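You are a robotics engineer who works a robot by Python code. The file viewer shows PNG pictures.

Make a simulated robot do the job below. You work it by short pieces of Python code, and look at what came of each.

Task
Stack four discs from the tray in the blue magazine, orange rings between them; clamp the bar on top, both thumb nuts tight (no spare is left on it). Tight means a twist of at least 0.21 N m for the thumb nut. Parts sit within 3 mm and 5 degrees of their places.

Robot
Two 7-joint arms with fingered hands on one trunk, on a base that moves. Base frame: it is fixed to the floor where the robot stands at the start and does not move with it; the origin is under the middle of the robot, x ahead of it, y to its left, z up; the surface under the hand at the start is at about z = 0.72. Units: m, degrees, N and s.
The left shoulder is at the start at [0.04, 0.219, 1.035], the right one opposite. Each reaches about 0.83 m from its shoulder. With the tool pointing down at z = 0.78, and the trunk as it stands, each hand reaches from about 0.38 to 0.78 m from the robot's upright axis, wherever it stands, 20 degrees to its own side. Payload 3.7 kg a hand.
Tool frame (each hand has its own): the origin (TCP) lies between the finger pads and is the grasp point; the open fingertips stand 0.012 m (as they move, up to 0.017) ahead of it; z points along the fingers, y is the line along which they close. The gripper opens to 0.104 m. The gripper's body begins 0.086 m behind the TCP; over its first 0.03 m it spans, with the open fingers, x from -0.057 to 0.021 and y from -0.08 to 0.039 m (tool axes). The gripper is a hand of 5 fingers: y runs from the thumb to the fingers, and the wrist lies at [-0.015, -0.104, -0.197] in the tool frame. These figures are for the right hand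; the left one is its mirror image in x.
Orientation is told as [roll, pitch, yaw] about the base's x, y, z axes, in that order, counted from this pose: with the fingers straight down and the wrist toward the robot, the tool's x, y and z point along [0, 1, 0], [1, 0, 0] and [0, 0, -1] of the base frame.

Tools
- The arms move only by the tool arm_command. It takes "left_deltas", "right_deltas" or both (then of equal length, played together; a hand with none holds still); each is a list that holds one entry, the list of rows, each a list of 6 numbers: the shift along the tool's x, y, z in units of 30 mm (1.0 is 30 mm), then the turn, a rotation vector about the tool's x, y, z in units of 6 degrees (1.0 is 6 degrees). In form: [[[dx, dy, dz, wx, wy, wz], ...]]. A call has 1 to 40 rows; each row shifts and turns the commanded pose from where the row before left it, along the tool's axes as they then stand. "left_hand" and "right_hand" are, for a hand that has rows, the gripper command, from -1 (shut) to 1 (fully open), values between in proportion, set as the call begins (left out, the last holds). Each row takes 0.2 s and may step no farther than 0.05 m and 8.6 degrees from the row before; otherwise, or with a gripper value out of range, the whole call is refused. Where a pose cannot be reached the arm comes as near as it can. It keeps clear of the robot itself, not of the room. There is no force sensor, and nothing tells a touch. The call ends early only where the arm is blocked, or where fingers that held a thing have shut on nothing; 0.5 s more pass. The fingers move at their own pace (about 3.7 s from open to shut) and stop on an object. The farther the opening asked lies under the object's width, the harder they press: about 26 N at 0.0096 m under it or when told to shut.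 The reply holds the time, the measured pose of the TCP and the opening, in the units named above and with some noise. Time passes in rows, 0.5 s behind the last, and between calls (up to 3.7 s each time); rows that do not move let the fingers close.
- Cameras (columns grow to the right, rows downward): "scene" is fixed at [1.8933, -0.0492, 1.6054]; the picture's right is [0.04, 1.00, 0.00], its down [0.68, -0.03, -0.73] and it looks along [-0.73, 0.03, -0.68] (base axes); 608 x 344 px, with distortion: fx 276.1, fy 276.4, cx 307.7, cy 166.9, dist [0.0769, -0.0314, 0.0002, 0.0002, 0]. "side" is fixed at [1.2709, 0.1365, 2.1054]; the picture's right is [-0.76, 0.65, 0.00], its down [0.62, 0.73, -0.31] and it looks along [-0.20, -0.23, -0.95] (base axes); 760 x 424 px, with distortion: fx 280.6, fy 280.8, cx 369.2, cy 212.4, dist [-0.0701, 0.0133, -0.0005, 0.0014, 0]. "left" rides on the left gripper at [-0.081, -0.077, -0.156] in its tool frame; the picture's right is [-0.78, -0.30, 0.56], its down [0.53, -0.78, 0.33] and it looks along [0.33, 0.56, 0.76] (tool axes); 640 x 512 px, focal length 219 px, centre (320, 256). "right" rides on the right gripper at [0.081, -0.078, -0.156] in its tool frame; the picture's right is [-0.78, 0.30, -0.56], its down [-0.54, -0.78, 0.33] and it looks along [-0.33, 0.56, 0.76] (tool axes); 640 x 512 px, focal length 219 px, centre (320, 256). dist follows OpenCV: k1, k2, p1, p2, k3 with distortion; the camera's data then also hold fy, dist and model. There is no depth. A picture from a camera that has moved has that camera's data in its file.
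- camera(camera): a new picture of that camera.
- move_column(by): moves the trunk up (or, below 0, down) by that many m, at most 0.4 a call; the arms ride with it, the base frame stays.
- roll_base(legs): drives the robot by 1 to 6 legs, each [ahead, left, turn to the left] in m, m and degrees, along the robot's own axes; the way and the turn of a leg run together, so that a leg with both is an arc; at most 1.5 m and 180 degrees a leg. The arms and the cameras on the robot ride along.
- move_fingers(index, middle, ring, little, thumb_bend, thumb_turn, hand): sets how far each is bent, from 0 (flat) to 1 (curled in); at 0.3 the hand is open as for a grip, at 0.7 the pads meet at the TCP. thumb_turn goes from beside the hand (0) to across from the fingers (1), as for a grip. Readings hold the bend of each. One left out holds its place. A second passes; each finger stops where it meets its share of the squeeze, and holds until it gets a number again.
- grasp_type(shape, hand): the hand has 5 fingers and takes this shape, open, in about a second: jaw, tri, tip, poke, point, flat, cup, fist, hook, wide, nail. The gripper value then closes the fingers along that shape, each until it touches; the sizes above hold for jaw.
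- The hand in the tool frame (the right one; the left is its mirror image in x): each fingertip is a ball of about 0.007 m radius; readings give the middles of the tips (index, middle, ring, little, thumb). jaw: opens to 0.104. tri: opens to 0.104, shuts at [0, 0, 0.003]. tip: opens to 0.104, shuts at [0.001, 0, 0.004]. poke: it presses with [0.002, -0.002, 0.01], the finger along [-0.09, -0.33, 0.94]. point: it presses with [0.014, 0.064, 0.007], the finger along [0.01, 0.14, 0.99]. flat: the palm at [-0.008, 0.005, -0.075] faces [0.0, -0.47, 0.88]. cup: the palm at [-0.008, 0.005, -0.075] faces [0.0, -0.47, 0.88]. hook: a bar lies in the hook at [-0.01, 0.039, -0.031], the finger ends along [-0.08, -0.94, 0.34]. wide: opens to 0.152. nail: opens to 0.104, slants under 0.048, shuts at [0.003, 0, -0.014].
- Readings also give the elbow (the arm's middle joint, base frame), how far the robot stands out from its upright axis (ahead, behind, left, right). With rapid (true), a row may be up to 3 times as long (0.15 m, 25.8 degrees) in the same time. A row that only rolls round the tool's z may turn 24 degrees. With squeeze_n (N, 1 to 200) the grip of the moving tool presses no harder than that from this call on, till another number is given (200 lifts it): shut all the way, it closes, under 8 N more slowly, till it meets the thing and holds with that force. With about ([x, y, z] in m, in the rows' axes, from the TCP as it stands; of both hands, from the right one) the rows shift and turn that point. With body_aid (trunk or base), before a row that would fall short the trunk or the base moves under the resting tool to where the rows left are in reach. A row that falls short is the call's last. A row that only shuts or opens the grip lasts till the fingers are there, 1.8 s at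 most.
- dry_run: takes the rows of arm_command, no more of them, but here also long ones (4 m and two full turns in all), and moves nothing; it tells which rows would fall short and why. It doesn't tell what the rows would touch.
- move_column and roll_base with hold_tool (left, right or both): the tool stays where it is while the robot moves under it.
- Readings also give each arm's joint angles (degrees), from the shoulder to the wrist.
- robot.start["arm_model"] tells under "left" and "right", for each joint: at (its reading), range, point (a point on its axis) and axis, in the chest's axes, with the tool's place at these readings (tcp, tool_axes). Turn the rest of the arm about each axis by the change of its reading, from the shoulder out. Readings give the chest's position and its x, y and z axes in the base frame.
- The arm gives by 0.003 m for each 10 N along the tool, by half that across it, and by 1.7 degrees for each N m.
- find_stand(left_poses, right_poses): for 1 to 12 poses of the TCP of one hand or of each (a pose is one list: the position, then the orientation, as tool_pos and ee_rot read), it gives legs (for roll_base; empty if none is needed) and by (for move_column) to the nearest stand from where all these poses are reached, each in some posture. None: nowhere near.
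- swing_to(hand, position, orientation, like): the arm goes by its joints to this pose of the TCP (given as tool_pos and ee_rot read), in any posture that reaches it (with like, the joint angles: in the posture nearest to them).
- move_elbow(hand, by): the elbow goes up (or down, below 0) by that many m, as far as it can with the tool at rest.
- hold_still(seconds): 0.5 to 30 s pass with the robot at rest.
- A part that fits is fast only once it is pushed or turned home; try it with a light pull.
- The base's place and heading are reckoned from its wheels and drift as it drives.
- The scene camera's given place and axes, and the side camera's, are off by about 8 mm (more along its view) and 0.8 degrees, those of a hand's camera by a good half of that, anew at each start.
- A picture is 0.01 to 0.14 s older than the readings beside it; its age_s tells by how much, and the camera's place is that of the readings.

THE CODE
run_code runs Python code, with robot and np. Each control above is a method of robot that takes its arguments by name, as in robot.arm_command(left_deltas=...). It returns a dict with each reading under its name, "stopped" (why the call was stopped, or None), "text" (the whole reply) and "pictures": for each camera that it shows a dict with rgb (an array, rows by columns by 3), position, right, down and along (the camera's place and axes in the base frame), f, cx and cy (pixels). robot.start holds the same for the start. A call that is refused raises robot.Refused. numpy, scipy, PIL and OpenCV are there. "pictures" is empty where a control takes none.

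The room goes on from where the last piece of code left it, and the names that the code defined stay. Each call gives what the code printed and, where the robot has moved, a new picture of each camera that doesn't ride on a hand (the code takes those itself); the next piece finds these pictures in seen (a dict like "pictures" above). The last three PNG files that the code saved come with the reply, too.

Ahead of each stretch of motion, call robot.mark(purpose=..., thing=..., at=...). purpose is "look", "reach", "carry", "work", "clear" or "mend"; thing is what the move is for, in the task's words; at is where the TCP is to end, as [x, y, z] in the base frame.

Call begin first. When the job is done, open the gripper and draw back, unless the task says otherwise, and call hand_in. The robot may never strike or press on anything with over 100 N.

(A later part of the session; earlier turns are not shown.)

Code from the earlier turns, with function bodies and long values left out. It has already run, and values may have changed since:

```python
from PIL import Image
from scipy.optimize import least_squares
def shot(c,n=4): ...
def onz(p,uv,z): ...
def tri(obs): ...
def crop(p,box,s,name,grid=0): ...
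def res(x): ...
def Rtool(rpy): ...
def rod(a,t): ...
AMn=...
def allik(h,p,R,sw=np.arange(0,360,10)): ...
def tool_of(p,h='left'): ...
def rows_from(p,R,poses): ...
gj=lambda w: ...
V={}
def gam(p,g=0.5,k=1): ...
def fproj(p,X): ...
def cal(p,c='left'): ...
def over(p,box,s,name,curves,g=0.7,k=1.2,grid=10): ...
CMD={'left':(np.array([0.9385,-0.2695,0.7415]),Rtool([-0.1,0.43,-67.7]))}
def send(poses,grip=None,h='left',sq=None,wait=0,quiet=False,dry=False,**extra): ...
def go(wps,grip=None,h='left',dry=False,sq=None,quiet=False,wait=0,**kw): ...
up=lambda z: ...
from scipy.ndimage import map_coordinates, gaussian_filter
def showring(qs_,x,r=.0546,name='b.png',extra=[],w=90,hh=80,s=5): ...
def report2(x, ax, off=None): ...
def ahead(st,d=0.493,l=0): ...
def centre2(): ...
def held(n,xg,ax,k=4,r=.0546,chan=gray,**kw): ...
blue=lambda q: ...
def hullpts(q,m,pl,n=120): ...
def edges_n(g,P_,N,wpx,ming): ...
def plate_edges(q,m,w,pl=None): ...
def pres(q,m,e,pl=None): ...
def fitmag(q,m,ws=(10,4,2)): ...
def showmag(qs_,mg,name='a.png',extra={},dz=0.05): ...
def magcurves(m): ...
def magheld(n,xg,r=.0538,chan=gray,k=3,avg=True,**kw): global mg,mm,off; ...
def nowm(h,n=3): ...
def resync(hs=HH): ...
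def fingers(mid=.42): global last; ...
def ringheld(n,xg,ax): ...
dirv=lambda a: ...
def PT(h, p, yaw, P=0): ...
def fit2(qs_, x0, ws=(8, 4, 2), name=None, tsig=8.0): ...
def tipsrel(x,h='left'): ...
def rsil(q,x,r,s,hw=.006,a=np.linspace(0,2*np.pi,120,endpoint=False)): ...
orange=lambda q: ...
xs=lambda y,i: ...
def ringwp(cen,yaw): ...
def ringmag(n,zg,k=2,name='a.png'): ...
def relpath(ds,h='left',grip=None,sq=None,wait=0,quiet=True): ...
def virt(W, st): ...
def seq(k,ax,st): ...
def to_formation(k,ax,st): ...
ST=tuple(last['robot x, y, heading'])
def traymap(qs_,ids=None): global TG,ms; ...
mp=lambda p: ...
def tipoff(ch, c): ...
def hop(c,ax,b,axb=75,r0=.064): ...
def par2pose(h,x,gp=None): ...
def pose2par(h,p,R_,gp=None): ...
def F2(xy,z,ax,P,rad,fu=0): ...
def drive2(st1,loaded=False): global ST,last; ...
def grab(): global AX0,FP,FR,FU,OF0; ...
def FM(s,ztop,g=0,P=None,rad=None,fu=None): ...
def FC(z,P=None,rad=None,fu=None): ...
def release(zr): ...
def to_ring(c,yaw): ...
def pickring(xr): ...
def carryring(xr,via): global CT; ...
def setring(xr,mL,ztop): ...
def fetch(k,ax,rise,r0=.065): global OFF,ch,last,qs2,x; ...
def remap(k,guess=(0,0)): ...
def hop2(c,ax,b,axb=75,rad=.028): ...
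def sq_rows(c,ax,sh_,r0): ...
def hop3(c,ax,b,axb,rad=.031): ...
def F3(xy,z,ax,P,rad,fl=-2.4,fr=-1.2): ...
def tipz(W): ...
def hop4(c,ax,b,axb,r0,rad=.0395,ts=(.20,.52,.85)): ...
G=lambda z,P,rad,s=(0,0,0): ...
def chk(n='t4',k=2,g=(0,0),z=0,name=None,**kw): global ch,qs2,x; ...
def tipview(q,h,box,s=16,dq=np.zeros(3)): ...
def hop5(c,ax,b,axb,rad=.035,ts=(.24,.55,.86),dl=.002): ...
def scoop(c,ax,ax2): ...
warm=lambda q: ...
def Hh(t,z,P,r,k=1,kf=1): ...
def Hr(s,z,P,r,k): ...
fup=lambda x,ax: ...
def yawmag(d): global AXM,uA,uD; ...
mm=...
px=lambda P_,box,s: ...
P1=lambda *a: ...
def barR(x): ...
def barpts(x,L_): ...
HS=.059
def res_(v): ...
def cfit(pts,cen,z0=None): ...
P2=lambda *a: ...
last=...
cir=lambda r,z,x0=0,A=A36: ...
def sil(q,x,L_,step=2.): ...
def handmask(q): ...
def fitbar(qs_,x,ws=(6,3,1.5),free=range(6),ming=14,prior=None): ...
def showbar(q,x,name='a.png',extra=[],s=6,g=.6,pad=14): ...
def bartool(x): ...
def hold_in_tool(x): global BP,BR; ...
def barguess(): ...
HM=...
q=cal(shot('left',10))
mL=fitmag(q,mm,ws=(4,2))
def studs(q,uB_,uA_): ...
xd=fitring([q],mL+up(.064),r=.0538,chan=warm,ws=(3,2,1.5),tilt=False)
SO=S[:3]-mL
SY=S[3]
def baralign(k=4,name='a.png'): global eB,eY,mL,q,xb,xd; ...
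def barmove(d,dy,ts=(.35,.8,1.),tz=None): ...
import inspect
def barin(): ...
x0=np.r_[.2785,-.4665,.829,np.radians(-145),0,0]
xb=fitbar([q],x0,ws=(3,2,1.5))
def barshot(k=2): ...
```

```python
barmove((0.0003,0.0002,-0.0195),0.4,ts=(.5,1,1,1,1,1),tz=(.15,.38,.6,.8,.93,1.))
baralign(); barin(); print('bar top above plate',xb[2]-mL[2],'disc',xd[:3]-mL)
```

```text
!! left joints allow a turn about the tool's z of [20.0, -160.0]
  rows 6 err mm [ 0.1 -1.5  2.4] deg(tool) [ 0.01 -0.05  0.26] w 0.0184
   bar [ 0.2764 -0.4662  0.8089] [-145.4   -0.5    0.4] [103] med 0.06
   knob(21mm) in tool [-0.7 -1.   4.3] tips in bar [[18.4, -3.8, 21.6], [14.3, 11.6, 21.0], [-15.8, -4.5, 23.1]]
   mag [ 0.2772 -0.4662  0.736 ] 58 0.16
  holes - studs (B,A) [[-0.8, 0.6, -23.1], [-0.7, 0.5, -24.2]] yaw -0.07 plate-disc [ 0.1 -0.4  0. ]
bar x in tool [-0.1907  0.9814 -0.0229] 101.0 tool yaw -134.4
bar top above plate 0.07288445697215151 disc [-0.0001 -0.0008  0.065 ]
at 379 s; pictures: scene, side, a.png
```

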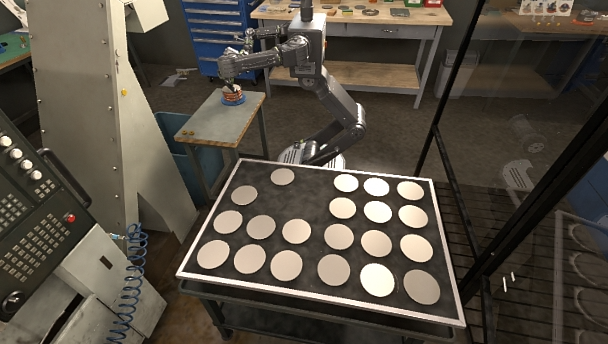

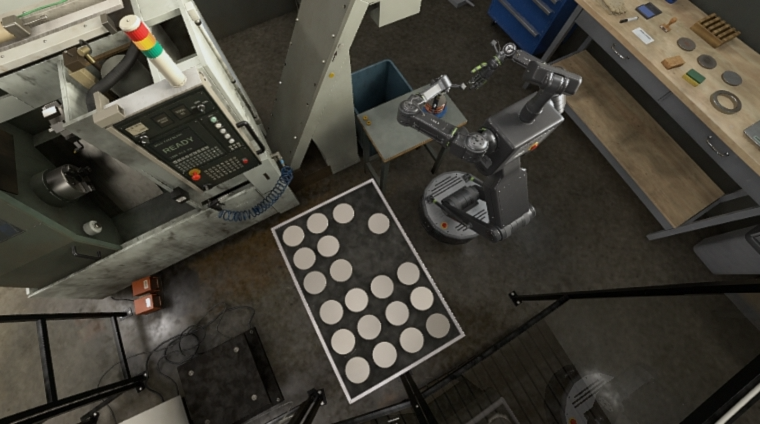

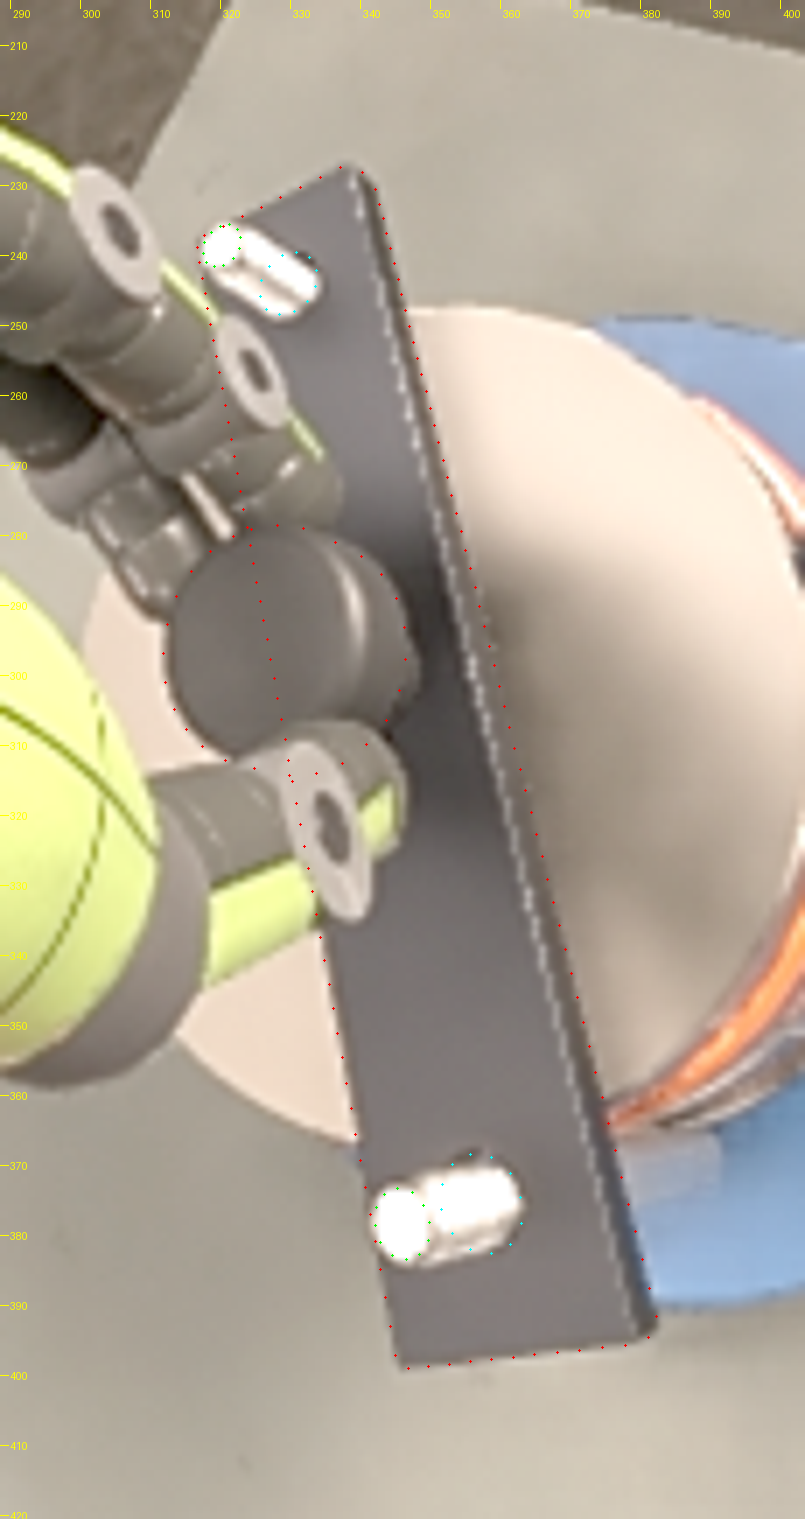

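```python
V['barset']=q
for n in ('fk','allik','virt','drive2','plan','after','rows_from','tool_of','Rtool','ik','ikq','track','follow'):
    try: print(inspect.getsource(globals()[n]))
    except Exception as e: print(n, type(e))
print(last['text'])
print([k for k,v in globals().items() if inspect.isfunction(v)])
```

```text
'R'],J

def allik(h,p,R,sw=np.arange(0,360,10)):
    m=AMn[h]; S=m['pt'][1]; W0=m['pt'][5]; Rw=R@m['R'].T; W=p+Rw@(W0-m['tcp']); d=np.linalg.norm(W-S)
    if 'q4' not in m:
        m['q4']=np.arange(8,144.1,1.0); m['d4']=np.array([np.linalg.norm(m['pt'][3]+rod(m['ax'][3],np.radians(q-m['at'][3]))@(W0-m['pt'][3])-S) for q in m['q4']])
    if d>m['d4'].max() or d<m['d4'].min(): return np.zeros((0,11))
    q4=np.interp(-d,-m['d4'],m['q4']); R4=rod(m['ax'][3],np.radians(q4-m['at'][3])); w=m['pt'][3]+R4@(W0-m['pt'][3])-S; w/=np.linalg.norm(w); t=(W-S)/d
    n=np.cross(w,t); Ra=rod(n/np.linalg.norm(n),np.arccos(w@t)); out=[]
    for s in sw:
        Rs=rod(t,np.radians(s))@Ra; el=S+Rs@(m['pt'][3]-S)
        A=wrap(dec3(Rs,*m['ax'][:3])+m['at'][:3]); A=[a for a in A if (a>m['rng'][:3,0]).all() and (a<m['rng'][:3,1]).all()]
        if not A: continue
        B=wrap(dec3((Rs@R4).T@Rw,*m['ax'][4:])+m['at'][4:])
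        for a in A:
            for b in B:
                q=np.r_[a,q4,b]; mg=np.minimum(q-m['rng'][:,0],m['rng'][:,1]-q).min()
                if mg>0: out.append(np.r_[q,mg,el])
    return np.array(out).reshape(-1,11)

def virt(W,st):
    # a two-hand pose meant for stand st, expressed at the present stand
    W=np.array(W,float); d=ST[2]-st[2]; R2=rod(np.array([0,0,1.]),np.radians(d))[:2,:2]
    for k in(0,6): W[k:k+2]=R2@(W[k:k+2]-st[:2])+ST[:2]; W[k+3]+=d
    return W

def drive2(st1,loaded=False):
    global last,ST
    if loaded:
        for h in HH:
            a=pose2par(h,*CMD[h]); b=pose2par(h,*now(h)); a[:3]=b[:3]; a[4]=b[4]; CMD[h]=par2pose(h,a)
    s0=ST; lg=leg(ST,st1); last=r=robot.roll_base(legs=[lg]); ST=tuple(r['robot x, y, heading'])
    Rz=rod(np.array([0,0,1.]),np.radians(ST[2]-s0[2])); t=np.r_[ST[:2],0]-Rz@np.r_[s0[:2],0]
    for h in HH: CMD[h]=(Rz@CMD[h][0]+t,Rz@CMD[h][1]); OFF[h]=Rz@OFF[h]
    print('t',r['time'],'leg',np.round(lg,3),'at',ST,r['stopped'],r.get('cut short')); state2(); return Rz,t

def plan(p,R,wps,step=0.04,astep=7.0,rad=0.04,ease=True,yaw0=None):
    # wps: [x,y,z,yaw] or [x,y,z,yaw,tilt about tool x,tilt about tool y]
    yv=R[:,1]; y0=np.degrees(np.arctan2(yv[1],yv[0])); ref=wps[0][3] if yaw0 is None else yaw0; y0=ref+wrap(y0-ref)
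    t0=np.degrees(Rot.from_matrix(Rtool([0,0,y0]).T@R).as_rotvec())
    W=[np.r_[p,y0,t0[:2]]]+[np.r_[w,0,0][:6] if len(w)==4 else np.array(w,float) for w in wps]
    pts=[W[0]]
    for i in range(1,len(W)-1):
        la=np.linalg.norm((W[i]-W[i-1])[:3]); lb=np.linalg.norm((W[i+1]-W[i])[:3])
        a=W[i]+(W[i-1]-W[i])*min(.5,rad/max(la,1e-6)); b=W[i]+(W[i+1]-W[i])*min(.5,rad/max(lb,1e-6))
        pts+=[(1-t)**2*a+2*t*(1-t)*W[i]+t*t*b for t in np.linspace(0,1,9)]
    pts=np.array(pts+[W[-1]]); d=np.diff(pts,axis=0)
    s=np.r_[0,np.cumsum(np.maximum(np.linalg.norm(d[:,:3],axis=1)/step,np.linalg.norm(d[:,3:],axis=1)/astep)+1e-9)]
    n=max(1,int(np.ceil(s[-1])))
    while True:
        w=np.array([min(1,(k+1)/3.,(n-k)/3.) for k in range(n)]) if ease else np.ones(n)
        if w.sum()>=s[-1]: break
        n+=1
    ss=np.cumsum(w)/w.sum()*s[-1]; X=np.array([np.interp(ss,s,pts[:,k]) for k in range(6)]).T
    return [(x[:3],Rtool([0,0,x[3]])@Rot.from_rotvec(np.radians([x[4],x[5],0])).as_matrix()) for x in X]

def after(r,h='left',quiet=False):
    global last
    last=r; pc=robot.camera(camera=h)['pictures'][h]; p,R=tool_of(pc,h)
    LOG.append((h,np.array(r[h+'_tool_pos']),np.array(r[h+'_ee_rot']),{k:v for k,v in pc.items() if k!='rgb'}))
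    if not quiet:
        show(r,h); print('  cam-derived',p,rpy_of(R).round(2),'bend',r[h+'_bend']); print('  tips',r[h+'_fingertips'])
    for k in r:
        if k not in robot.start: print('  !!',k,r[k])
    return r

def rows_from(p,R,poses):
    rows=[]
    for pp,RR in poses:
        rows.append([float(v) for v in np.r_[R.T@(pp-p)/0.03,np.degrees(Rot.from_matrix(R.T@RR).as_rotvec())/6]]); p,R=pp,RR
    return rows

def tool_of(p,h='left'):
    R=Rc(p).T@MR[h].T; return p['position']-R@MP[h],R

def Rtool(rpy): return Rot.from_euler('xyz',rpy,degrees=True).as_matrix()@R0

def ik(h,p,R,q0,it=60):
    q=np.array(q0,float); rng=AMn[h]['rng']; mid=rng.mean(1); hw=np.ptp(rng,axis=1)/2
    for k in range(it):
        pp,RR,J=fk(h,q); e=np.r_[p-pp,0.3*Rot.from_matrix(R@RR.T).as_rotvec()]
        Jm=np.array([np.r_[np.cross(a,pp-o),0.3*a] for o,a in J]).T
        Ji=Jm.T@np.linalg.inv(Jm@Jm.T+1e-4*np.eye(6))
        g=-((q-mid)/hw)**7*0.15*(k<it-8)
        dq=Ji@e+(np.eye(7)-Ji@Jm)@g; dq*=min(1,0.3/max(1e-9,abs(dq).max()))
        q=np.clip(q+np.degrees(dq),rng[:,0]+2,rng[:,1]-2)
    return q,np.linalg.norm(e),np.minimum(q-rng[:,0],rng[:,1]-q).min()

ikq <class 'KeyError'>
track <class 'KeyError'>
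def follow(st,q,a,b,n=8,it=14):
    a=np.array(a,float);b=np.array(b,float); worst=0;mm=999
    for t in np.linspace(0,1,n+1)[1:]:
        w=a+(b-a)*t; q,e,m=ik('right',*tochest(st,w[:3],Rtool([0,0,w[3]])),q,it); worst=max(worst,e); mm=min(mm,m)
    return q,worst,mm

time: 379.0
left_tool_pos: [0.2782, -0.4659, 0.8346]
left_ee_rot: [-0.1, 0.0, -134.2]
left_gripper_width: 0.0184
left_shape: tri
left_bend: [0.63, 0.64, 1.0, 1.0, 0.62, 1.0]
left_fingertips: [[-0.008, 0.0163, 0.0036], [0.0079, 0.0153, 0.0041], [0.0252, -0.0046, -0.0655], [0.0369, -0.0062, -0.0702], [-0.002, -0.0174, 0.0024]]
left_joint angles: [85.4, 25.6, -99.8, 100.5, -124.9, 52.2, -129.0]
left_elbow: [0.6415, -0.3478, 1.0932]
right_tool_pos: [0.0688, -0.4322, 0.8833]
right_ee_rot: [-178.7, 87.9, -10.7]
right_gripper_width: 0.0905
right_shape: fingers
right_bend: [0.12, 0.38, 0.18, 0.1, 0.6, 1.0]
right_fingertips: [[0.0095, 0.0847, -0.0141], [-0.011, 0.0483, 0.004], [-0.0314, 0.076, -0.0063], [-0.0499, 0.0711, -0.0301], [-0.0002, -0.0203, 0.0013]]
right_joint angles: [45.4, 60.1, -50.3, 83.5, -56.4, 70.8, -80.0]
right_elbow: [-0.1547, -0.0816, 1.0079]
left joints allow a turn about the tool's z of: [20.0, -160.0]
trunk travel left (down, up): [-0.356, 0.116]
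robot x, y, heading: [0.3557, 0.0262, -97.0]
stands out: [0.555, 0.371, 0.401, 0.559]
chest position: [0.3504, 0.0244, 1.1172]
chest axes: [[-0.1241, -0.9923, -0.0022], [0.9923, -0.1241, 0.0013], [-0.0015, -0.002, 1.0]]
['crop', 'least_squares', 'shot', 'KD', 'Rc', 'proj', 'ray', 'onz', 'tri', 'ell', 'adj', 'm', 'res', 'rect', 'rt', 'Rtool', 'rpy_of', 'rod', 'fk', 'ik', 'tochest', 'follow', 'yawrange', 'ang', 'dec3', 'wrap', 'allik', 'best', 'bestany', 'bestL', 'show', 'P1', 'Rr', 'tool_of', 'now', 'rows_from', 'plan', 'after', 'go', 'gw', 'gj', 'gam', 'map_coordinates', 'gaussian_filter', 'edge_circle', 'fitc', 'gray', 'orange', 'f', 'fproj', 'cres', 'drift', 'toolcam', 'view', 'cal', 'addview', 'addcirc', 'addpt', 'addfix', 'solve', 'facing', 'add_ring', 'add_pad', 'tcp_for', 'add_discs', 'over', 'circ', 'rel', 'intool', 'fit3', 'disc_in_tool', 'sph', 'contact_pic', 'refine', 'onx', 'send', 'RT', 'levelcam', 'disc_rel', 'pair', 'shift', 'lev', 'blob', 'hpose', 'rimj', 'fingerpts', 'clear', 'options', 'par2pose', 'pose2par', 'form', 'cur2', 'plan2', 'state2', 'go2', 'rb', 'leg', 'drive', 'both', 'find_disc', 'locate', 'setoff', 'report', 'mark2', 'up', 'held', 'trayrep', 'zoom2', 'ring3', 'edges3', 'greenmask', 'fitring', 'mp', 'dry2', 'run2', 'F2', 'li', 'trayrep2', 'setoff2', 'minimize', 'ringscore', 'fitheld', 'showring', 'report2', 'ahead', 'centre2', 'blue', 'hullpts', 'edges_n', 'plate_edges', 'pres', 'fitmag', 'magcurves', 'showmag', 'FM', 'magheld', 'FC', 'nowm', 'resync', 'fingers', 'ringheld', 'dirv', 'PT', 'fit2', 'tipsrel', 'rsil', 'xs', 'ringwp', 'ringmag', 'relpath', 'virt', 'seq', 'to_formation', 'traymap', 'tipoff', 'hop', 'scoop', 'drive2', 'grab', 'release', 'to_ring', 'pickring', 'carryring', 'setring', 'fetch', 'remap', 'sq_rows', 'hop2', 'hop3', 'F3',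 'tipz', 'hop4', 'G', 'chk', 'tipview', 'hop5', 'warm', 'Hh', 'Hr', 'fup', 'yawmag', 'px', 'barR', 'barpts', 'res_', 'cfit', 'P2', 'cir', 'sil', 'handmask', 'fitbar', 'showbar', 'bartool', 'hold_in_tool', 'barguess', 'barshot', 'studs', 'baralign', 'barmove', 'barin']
at 379 s; pictures: none, as the robot has not moved
```

```python
print(AMn['left']['rng'], AMn['right']['rng'])
print(AMn['left']['pt'],AMn['left']['tcp'],AMn['left']['R'].T@(AMn['left']['pt'][5]-AMn['left']['tcp']))
Image.fromarray(q['rgb']).save('a.png')
crop(gam(V['n1'],.8),(265,170,310,230),16,'b.png',10)
```

```text
[[ -66.  170.]
 [ -23.  147.]
 [-147.  147.]
 [   2.  144.]
 [-164.  164.]
 [-115.  115.]
 [-172.  172.]] [[ -66.  170.]
 [ -23.  147.]
 [-147.  147.]
 [   2.  144.]
 [-164.  164.]
 [-115.  115.]
 [-172.  172.]]
[[0.0397 0.1509 0.0006]
 [0.0397 0.2194 0.0005]
 [0.0848 0.3015 0.0174]
 [0.2028 0.4835 0.0688]
 [0.271  0.453  0.1287]
 [0.3948 0.3522 0.2477]
 [0.4279 0.3522 0.2038]] [0.4993 0.3371 0.0505] [ 0.0149 -0.1045 -0.1972]
at 379 s; pictures: a.png, b.png
```

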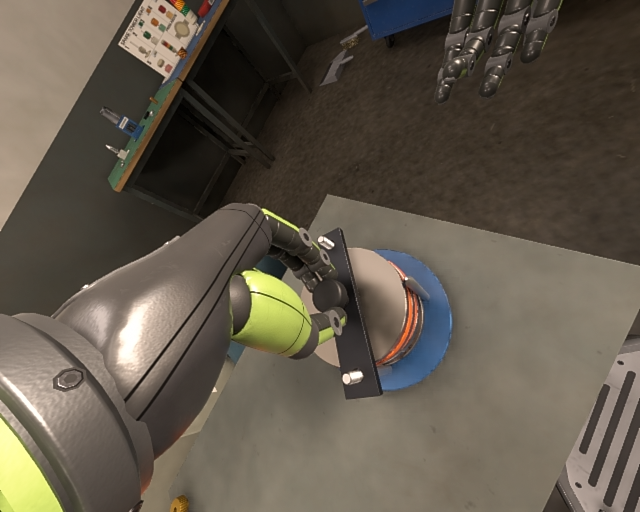

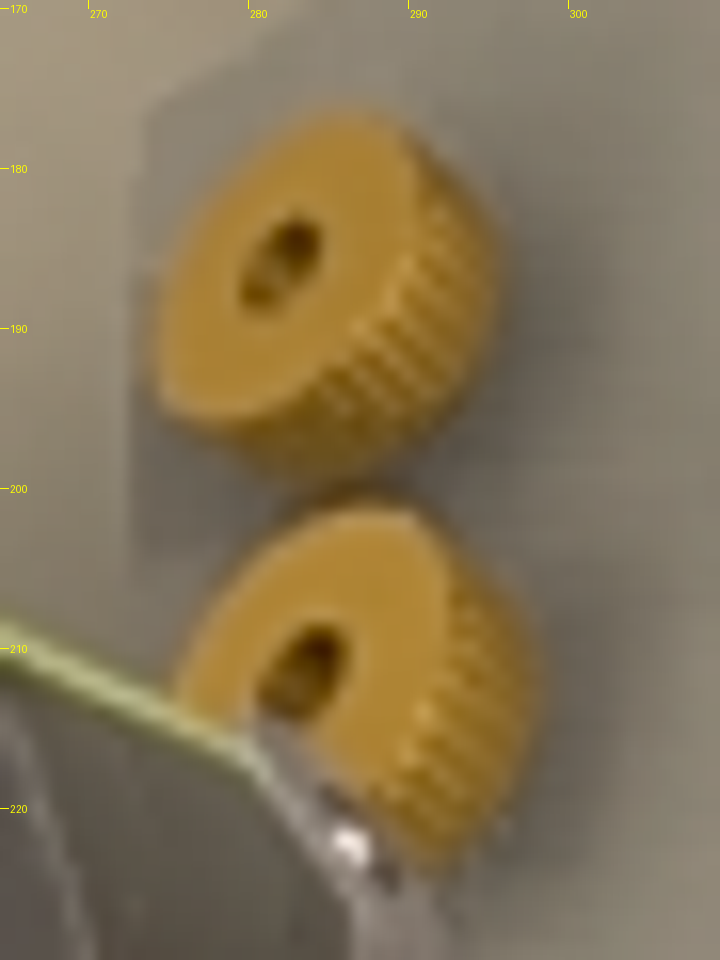

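```python
import time
t0=time.time()
ys=np.arange(-240,181,20)
print('rel yaw        ',' '.join('%4d'%y for y in ys))
for tz in (1.119,1.2):
  for a,l in [(.46,.025),(.42,.1),(.5,.1),(.42,.2),(.5,.2),(.36,.28),(.44,.3),(.3,.38),(.38,.4)]:
    o=[]
    for y in ys:
        S_=allik('left',np.array([a,l,.825-tz]),Rtool([0,0,y]),np.arange(0,360,12))
        S_=S_[(S_[:,5]>0)&(S_[:,4]<0)] if len(S_) else S_
        o.append('%4d'%S_[:,7].max() if len(S_) else '   .')
    print(tz,a,l,'\t',' '.join(o))
print(time.time()-t0)
```

```text
rel yaw         -240 -220 -200 -180 -160 -140 -120 -100  -80  -60  -40  -20    0   20   40   60   80  100  120  140  160  180
1.119 0.46 0.025 	   11   12   14   19   28   37   45   46   23   15   33   28   30   29   27   20   16   15   11   12   14   19
1.119 0.42 0.1 	   20   19   21   24   30   36   47   44   25   14   21   17   17   20   22   22   18   20   20   19   21   24
1.119 0.5 0.1 	   16   11   10   12   21   31   41   52   35   19   27   31   28   32   27   22   22   16   16   11   10   12
1.119 0.42 0.2 	   18   19   20   23   24   34   39   46   37   20   18   16   13   14   18   20   19   16   18   19   20   23
1.119 0.5 0.2 	   14   15   12   13   19   26   35   44   49   26   17   33   27   27   26   25   19   19   14   15   12   13
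1.119 0.36 0.28 	   15   15   16   19   25   33   35   38   31   23   15    8    4    2    4    9   15   17   15   15   16   19
1.119 0.44 0.3 	   18   16   14   15   19   27   32   42   50   34   17   23   20   19   20   19   20   14   18   16   14   15
1.119 0.3 0.38 	   12   13   13   15   18   24   32   39   33   27   19   12    5    0    .    0    5   12   12   13   13   15
1.119 0.38 0.4 	   11   13   15   15   17   23   25   36   49   43   34   26   19   15   14   16   14   16   11   13   15   15
1.2 0.46 0.025 	   12   10   12   17   25   34   43   49   33   17   24   16   21   24   26   21   15   13   12   10   12   17
1.2 0.42 0.1 	   21   21   23   28   32   39   51   51   32   22   22    9   12   19   21   22   18   20   21   21   23   28
1.2 0.5 0.1 	   18   13   12   13   21   32   44   54   40   28   30   19   19   26   28   24   24   18   18   13   12   13
1.2 0.42 0.2 	   21   22   23   26   28   37   42   53   44   30   25   15    6   13   20   22   20   18   21   22   23   26
1.2 0.5 0.2 	   18   18   15   16   20   27   37   48   55   33   19   25   16   19   28   27   22   22   18   18   15   16
1.2 0.36 0.28 	   18   18   20   23   28   36   44   45   38   30   23   17    5    0   11   17   18   19   18   18   20   23
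1.2 0.44 0.3 	   22   19   18   20   23   30   35   49   56   44   27   26   14   10   18   25   22   18   22   19   18   20
1.2 0.3 0.38 	   18   18   18   20   23   29   37   46   40   34   27   20   13    4    .    7   14   18   18   18   18   20
1.2 0.38 0.4 	   17   22   20   20   22   27   35   40   53   50   35   27   24    9    8   18   26   20   17   22   20   20
4.173515558242798
at 379 s; pictures: none, as the robot has not moved
```

```python
sd=cal(shot('side',4),'side'); sc=cal(shot('scene',4),'scene')
print(onz(sd,[(374,180),(463,335),(351,401),(271,229)],.735))
crop(gam(sd,.7),(330,10,660,340),4,'a.png',20)
qn=cal(V['n1'])
def brass(q):
    a=q['rgb'].astype(float); return gaussian_filter((a[...,0]-a[...,2])/(a.sum(2)+20)*400,.4)
print(onz(qn,[(282,186),(283.3,211.5)],.734), qn['position'])
print(onz(qn,[(273,177),(273,204),(288,170)],.721))
print(onz(q,[(179,503)],.734))
Image.fromarray(gam(V['n1'],.8)['rgb'] if isinstance(gam(V['n1'],.8),dict) else gam(V['n1'],.8)).resize((1280,1024),Image.BICUBIC).save('b.png')
```

```text
[[ 0.8449 -0.3231  0.735 ]
 [ 1.0271  0.5291  0.735 ]
 [ 1.5902  0.4111  0.735 ]
 [ 1.4231 -0.4503  0.735 ]]
[[ 0.6462 -0.6454  0.734 ]
 [ 0.6519 -0.6099  0.734 ]] [ 0.5553 -0.4444  0.8766]
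[[ 0.6649 -0.6908  0.721 ]
 [ 0.6731 -0.647   0.721 ]
 [ 0.6406 -0.6815  0.721 ]]
[[ 0.6336 -0.6566  0.734 ]]
at 379 s; pictures: a.png, b.png
```

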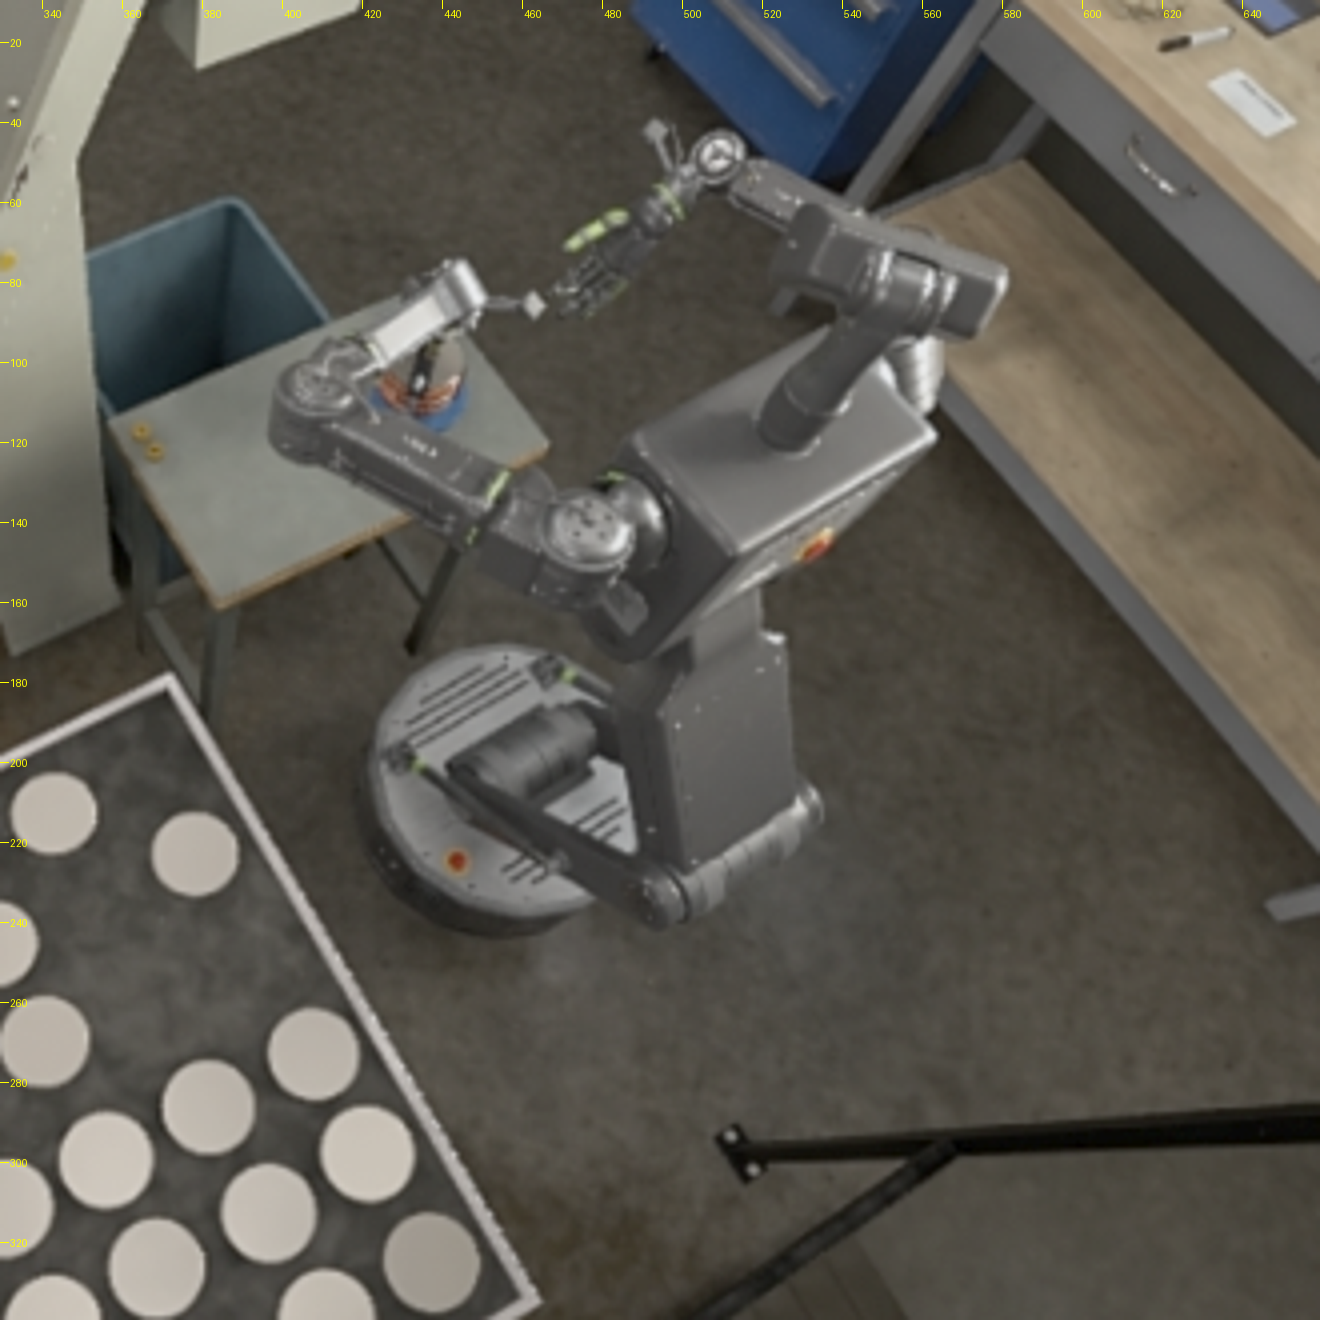

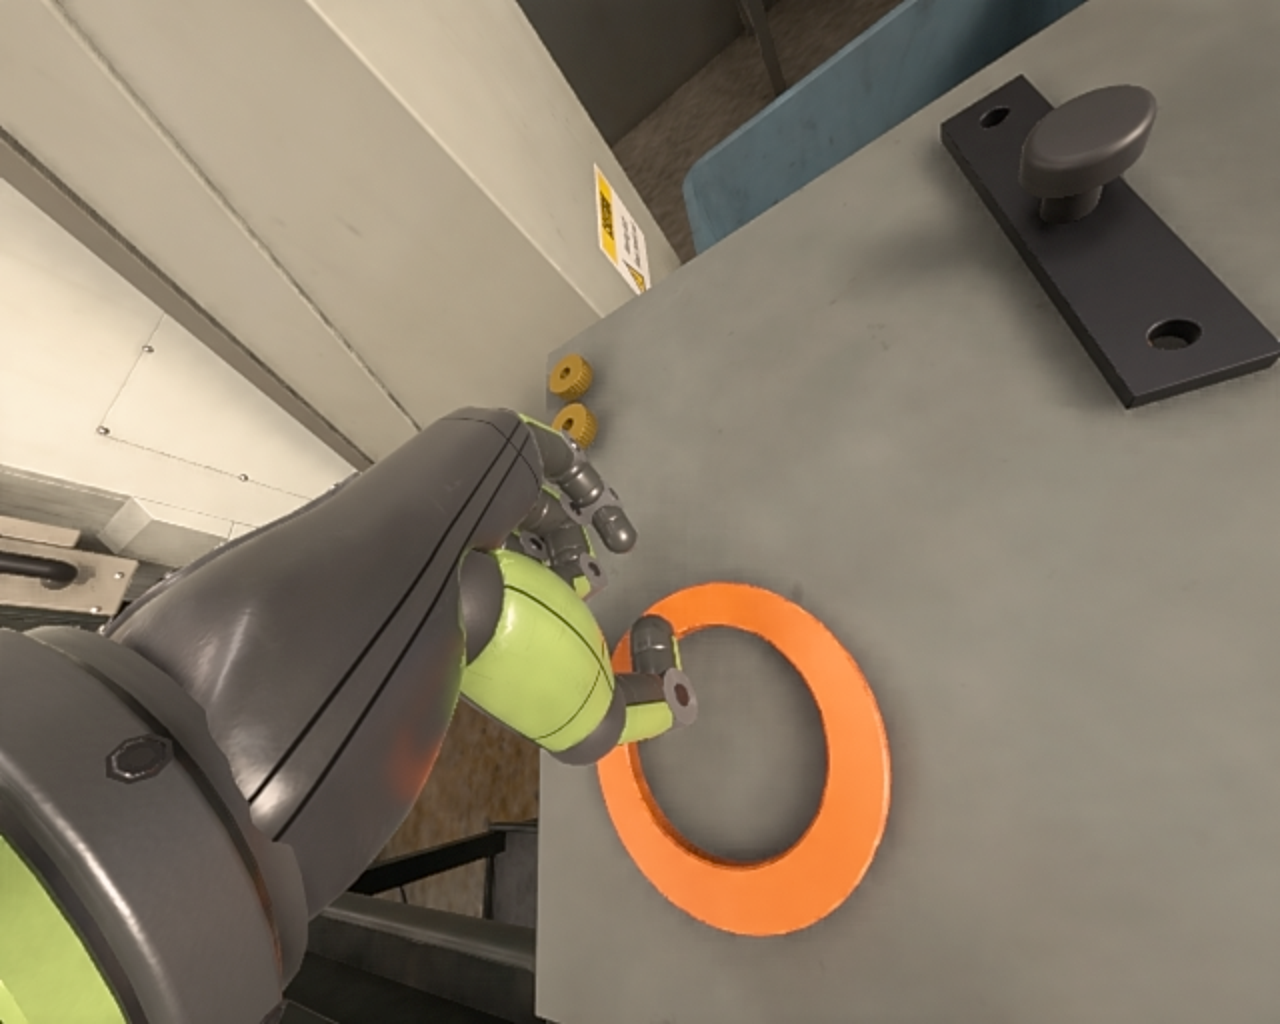

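```python
print('bench legs',onz(sd,[(523,87),(645,237)],0), 'cabinet',onz(sd,[(494,23),(532,55)],0.05))
SA=barpts(np.r_[mm+SO,SY,0,0],[(-HS,0,0)])[0]; SB=barpts(np.r_[mm+SO,SY,0,0],[(HS,0,0)])[0]; print(SA,SB)
def virt1(p,yaw,st):
    d=ST[2]-st[2]; R2=rod(np.array([0,0,1.]),np.radians(d))[:2,:2]; p=np.array(p,float); p[:2]=R2@(p[:2]-st[:2])+ST[:2]; return p,Rtool([0,0,yaw+d])
def dryw(W,st=None):
    ps=[virt1(w[:3],w[3],st or ST) for w in W]; return robot.dry_run(left_deltas=[rows_from(*CMD['left'],ps)])
for st in [ST,(ST[0],ST[1],-112),(ST[0],ST[1],-124)]:
    for nm,S_ in (('A',SA),('B',SB)):
        ys=np.r_[np.arange(-40,281,20),np.arange(260,-41,-20)]
        r=dryw([np.r_[S_+up(.005),y+st[2]] for y in ys],st); print(st,nm,r['text'][:900].replace('\n',' | ')); print()
```

```text
bench legs [[-1.1108 -0.4152  0.    ]
 [-0.7596  1.2076  0.    ]] cabinet [[-1.4826 -1.1379  0.05  ]
 [-1.4475 -0.6037  0.05  ]]
[ 0.3242 -0.4339  0.8253] [ 0.2272 -0.501   0.8253]
(0.3558, 0.0262, -97.0) A every row is in reach | left fingertips at the last pose, as now bent (base frame): [[0.309, -0.441, 0.829], [0.321, -0.452, 0.829], [0.347, -0.451, 0.899], [0.356, -0.459, 0.903], [0.339, -0.423, 0.83]]

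(0.3558, 0.0262, -97.0) B left hand would fall short: row 8, 9, 10, 11, 12, 13, 14, 15, 16, 17, 18, 19, 20, 21, 22, 23, 24, 25, 26, 27 (row 8: joint 2 at its end (1 is at the shoulder); short by 0.003 m and 21.0 degrees; another posture of the arm reaches the last pose; with body_aid the robot looks for a place from which the rows are in reach) | left fingertips at the last pose, as now bent (base frame): [[0.212, -0.507, 0.829], [0.224, -0.518, 0.829], [0.25, -0.517, 0.899], [0.259, -0.525, 0.903], [0.242, -0.489, 0.83]]

(0.3558, 0.0262, -112) A every row is in reach | left fingertips at the last pose, as now bent (base frame): [[0.43, -0.433, 0.829], [0.441, -0.444, 0.829], [0.468, -0.443, 0.899], [0.476, -0.452, 0.903], [0.459, -0.415, 0.83]]

(0.3558, 0.0262, -112) B left hand would fall short: row 11, 12, 13, 14, 21, 22, 23, 24, 25, 26 (row 11: joint 6 at its end (1 is at the shoulder); short by 0.001 m and 20.0 degrees; another posture of the arm reaches the last pose; with body_aid the robot looks for a place from which the rows are in reach) | left fingertips at the last pose, as now bent (base frame): [[0.353, -0.523, 0.829], [0.365, -0.534, 0.829], [0.391, -0.533, 0.899], [0.4, -0.541, 0.903], [0.383, -0.505, 0.83]]

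(0.3558, 0.0262, -124) A every row is in reach | left fingertips at the last pose, as now bent (base frame): [[0.522, -0.405, 0.829], [0.534, -0.416, 0.829], [0.56, -0.415, 0.899], [0.569, -0.424, 0.903], [0.552, -0.387, 0.83]]

(0.3558, 0.0262, -124) B every row is in reach | left fingertips at the last pose, as now bent (base frame): [[0.466, -0.509, 0.829], [0.477, -0.52, 0.829], [0.503, -0.519, 0.899], [0.512, -0.527, 0.903], [0.495, -0.491, 0.83]]
at 379 s; pictures: scene, side
```

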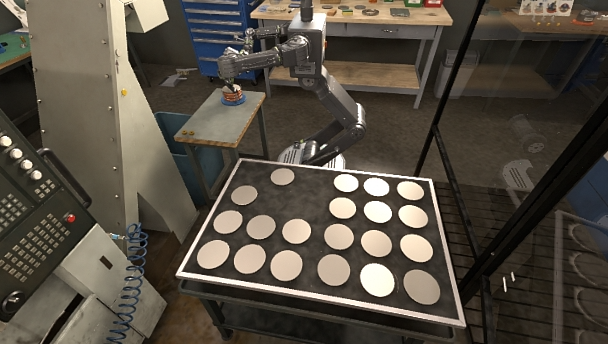

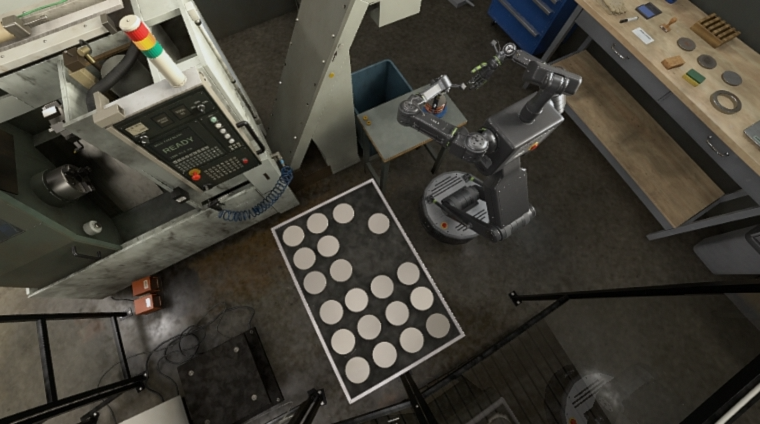

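```python
print(onz(sd,[(365.2,117.3),(368.4,122.3)],.731))
N1=np.array([.641,-.651,.734]); N2=np.array([.648,-.614,.734])
p0=CMD['left'][0]
W=[np.r_[p0[:2],.878,-132],np.r_[.45,-.53,.86,-80],np.r_[N2[:2],.79,-30],np.r_[N2[:2],.762,-28]]
go(W+[np.r_[N2[:2],.73,-28]],dry=True,rad=.02)
```

```text
[[ 0.6254 -0.6651  0.731 ]
 [ 0.6332 -0.6263  0.731 ]]
19 every row is in reach
left fingertips at the last pose, as now bent (base frame): [[0.66, -0.631, 0.729], [0.667, -0.617, 0.729], [0.657, -0.593, 0.799], [0.662, -0.581, 0.803], [0.634, -0.609, 0.73]]
at 379 s; pictures: scene, side
```

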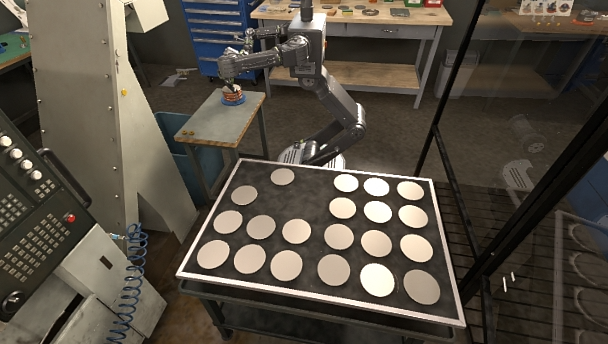

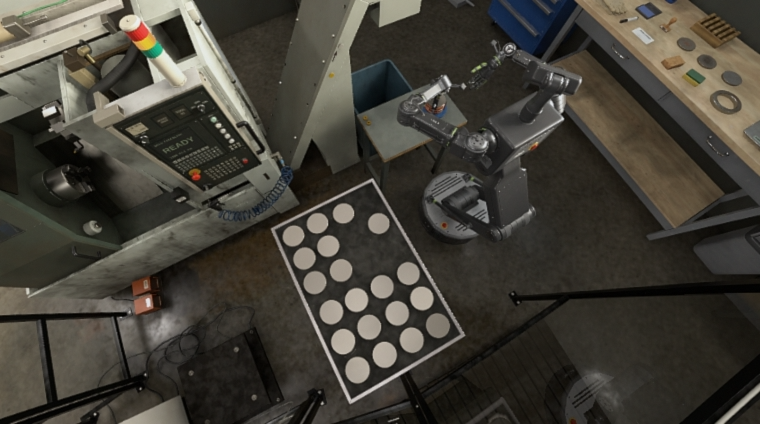

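```python
robot.mark(purpose="clear",thing="bar",at=p0.tolist())
send([CMD['left']],grip=gj(.040),quiet=True)
robot.mark(purpose="reach",thing="thumb nut",at=[.648,-.614,.733])
go(W,rad=.02)
V['nut1']=shot('left',6); q=cal(V['nut1']); crop(gam(q,.8),(280,230,420,350),8,'a.png',10)
qr=cal(shot('right',6)); V['barR']=qr; crop(gam(qr,.7),(225,195,345,315),8,'b.png',10)
```

```text
!! left joints allow a turn about the tool's z of [20.0, -160.0]
  rows 1 err mm [ 0.1 -1.4  2.3] deg(tool) [ 0.08 -0.05  0.31] w 0.0398
t 385.4 stop None pos [0.6509, -0.6181, 0.7614] rot [0.2, -0.2, -28.3] w 0.0396 q [77.0, 37.7, -98.1, 64.8, -130.4, 79.3, -72.8] el [0.7088, -0.3161, 1.0563]
  cam-derived [ 0.6491 -0.6166  0.761 ] [  0.14  -0.29 -28.05] bend [0.55, 0.55, 0.95, 0.96, 0.55, 1.0]
  tips [[-0.0079, 0.0272, 0.0041], [0.0084, 0.0272, 0.0038], [0.0258, -0.007, -0.0552], [0.0357, -0.0078, -0.0618], [-0.0003, -0.0282, 0.003]]
  !! left joints allow a turn about the tool's z of [70.0, -40.0]
  rows 19 err mm [ 1.1 -2.6 -1. ] deg(tool) [-0.29  0.14  0.05] w 0.0396
at 385 s; pictures: scene, side, a.png, b.png
```

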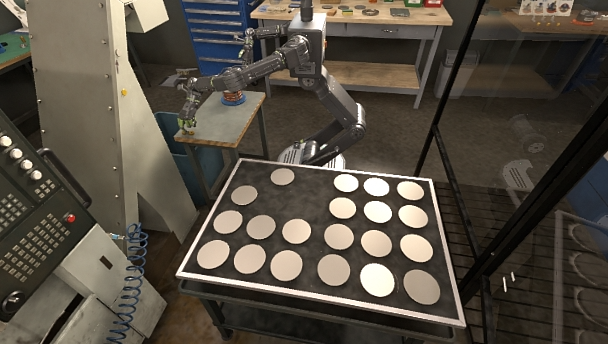

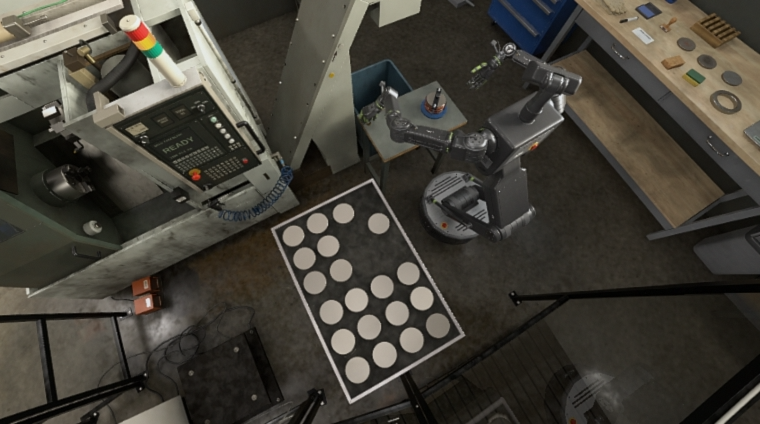

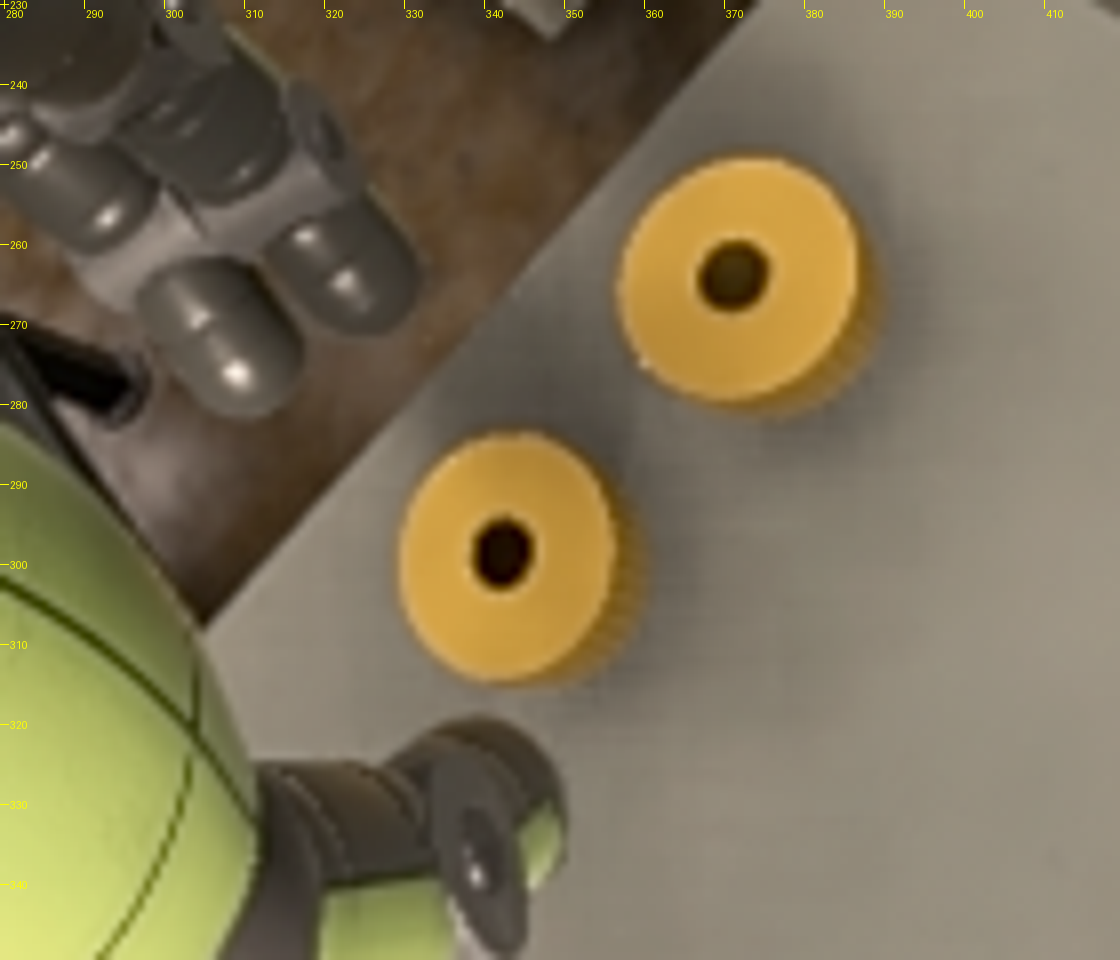

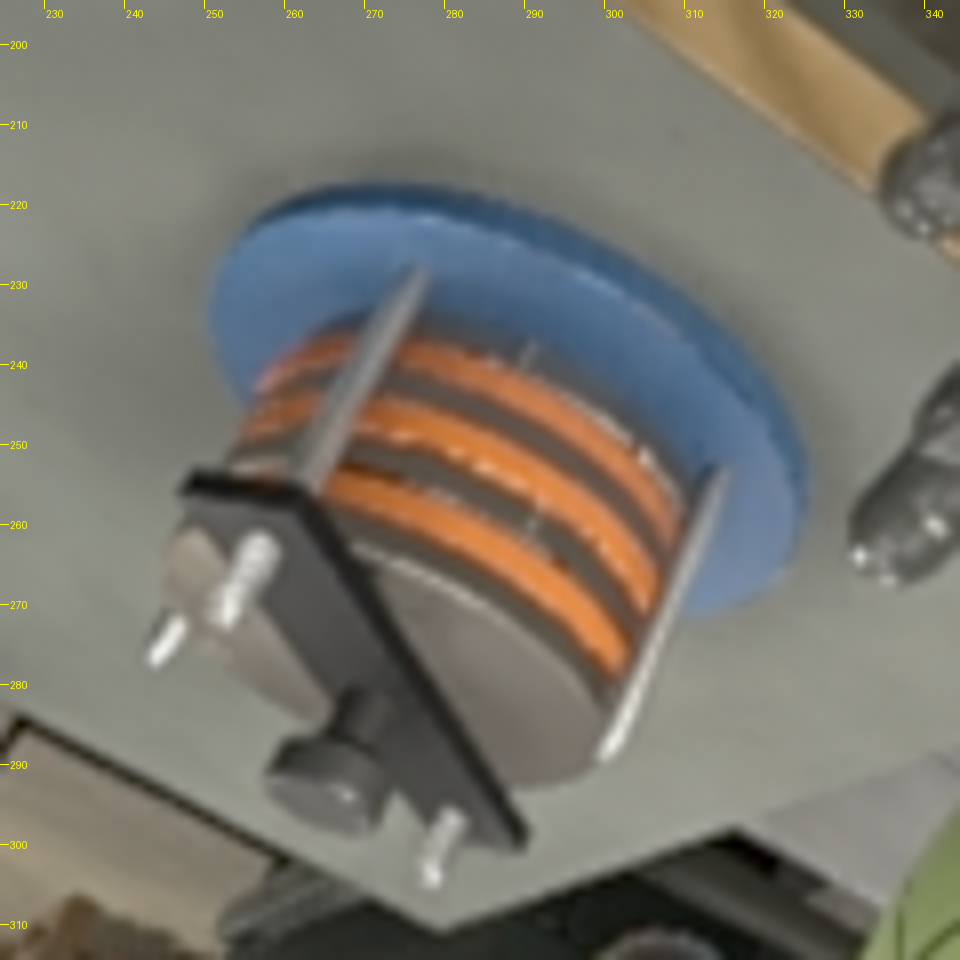

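```python
def lum(q): return gaussian_filter(q['rgb'].astype(float)@[.3,.59,.11],.4)
def outn(U):
    t=np.roll(U,-1,0)-np.roll(U,1,0); N=np.c_[t[:,1],-t[:,0]]; N/=np.linalg.norm(N,axis=1)[:,None]; return N*np.sign(((U-U.mean(0))*N).sum(1))[:,None]
def topfit(q,c,r,sgn=1,ws=(3,1.5,1.2),fixz=True,ming=12):
    x=np.r_[c,r]; g=sgn*lum(q)
    for w in ws:
        U=fproj(q,x[:3]+cir(x[3],0)); e=edges_n(g,U,outn(U),w,ming); k=e[:,0].astype(int); fr=[0,1,3] if fixz else [0,1,2]
        def f_(v):
            y=x.copy(); y[fr]=v; return ((fproj(q,y[:3]+cir(y[3],0))[k]-e[:,1:3])*e[:,3:5]).sum(1)
        s_=least_squares(f_,x[fr],x_scale=.001,loss='cauchy',f_scale=.3); x[fr]=s_.x
    return x,len(e),np.median(abs(s_.fun)).round(2)
cs=[]
for uv in [(371,263.8),(342.3,298.6)]:
    c=onz(q,[uv],.733)[0]; a=topfit(q,c,.0137); b=topfit(q,c,.004,-1); print(a,b); cs.append(a[0])
for uv in [(282,186),(283.3,211.5)]:
    c=onz(qn,[uv],.733)[0]; print('n1',topfit(qn,c,.004,-1,ws=(1.5,1.2)))
print(tri([(q,(372.5,264.5)),(V['barset'],(179.5,503.5))]))
over(q,(320,240,400,325),12,'a.png',[(c[:3]+cir(c[3],z),col) for c in cs for z,col in((0,'red'),(-.012,'blue'))])
crop(gam(V['barset'],.8),(160,485,200,512),20,'b.png',5)
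```

```text
(array([ 0.6447, -0.6579,  0.733 ,  0.0138]), 48, np.float64(0.06)) (array([ 0.6447, -0.6579,  0.733 ,  0.0041]), 48, np.float64(0.04))
(array([ 0.6501, -0.618 ,  0.733 ,  0.0137]), 48, np.float64(0.06)) (array([ 0.65  , -0.618 ,  0.733 ,  0.0039]), 48, np.float64(0.04))
n1 (array([ 0.6469, -0.6466,  0.733 ,  0.0037]), 48, np.float64(0.04))
n1 (array([ 0.6525, -0.6104,  0.733 ,  0.0037]), 47, np.float64(0.09))
(array([ 0.643 , -0.66  ,  0.7294]), [array([ 3.1, -0.3]), array([-0.8,  2.7])])
at 385 s; pictures: a.png, b.png
```

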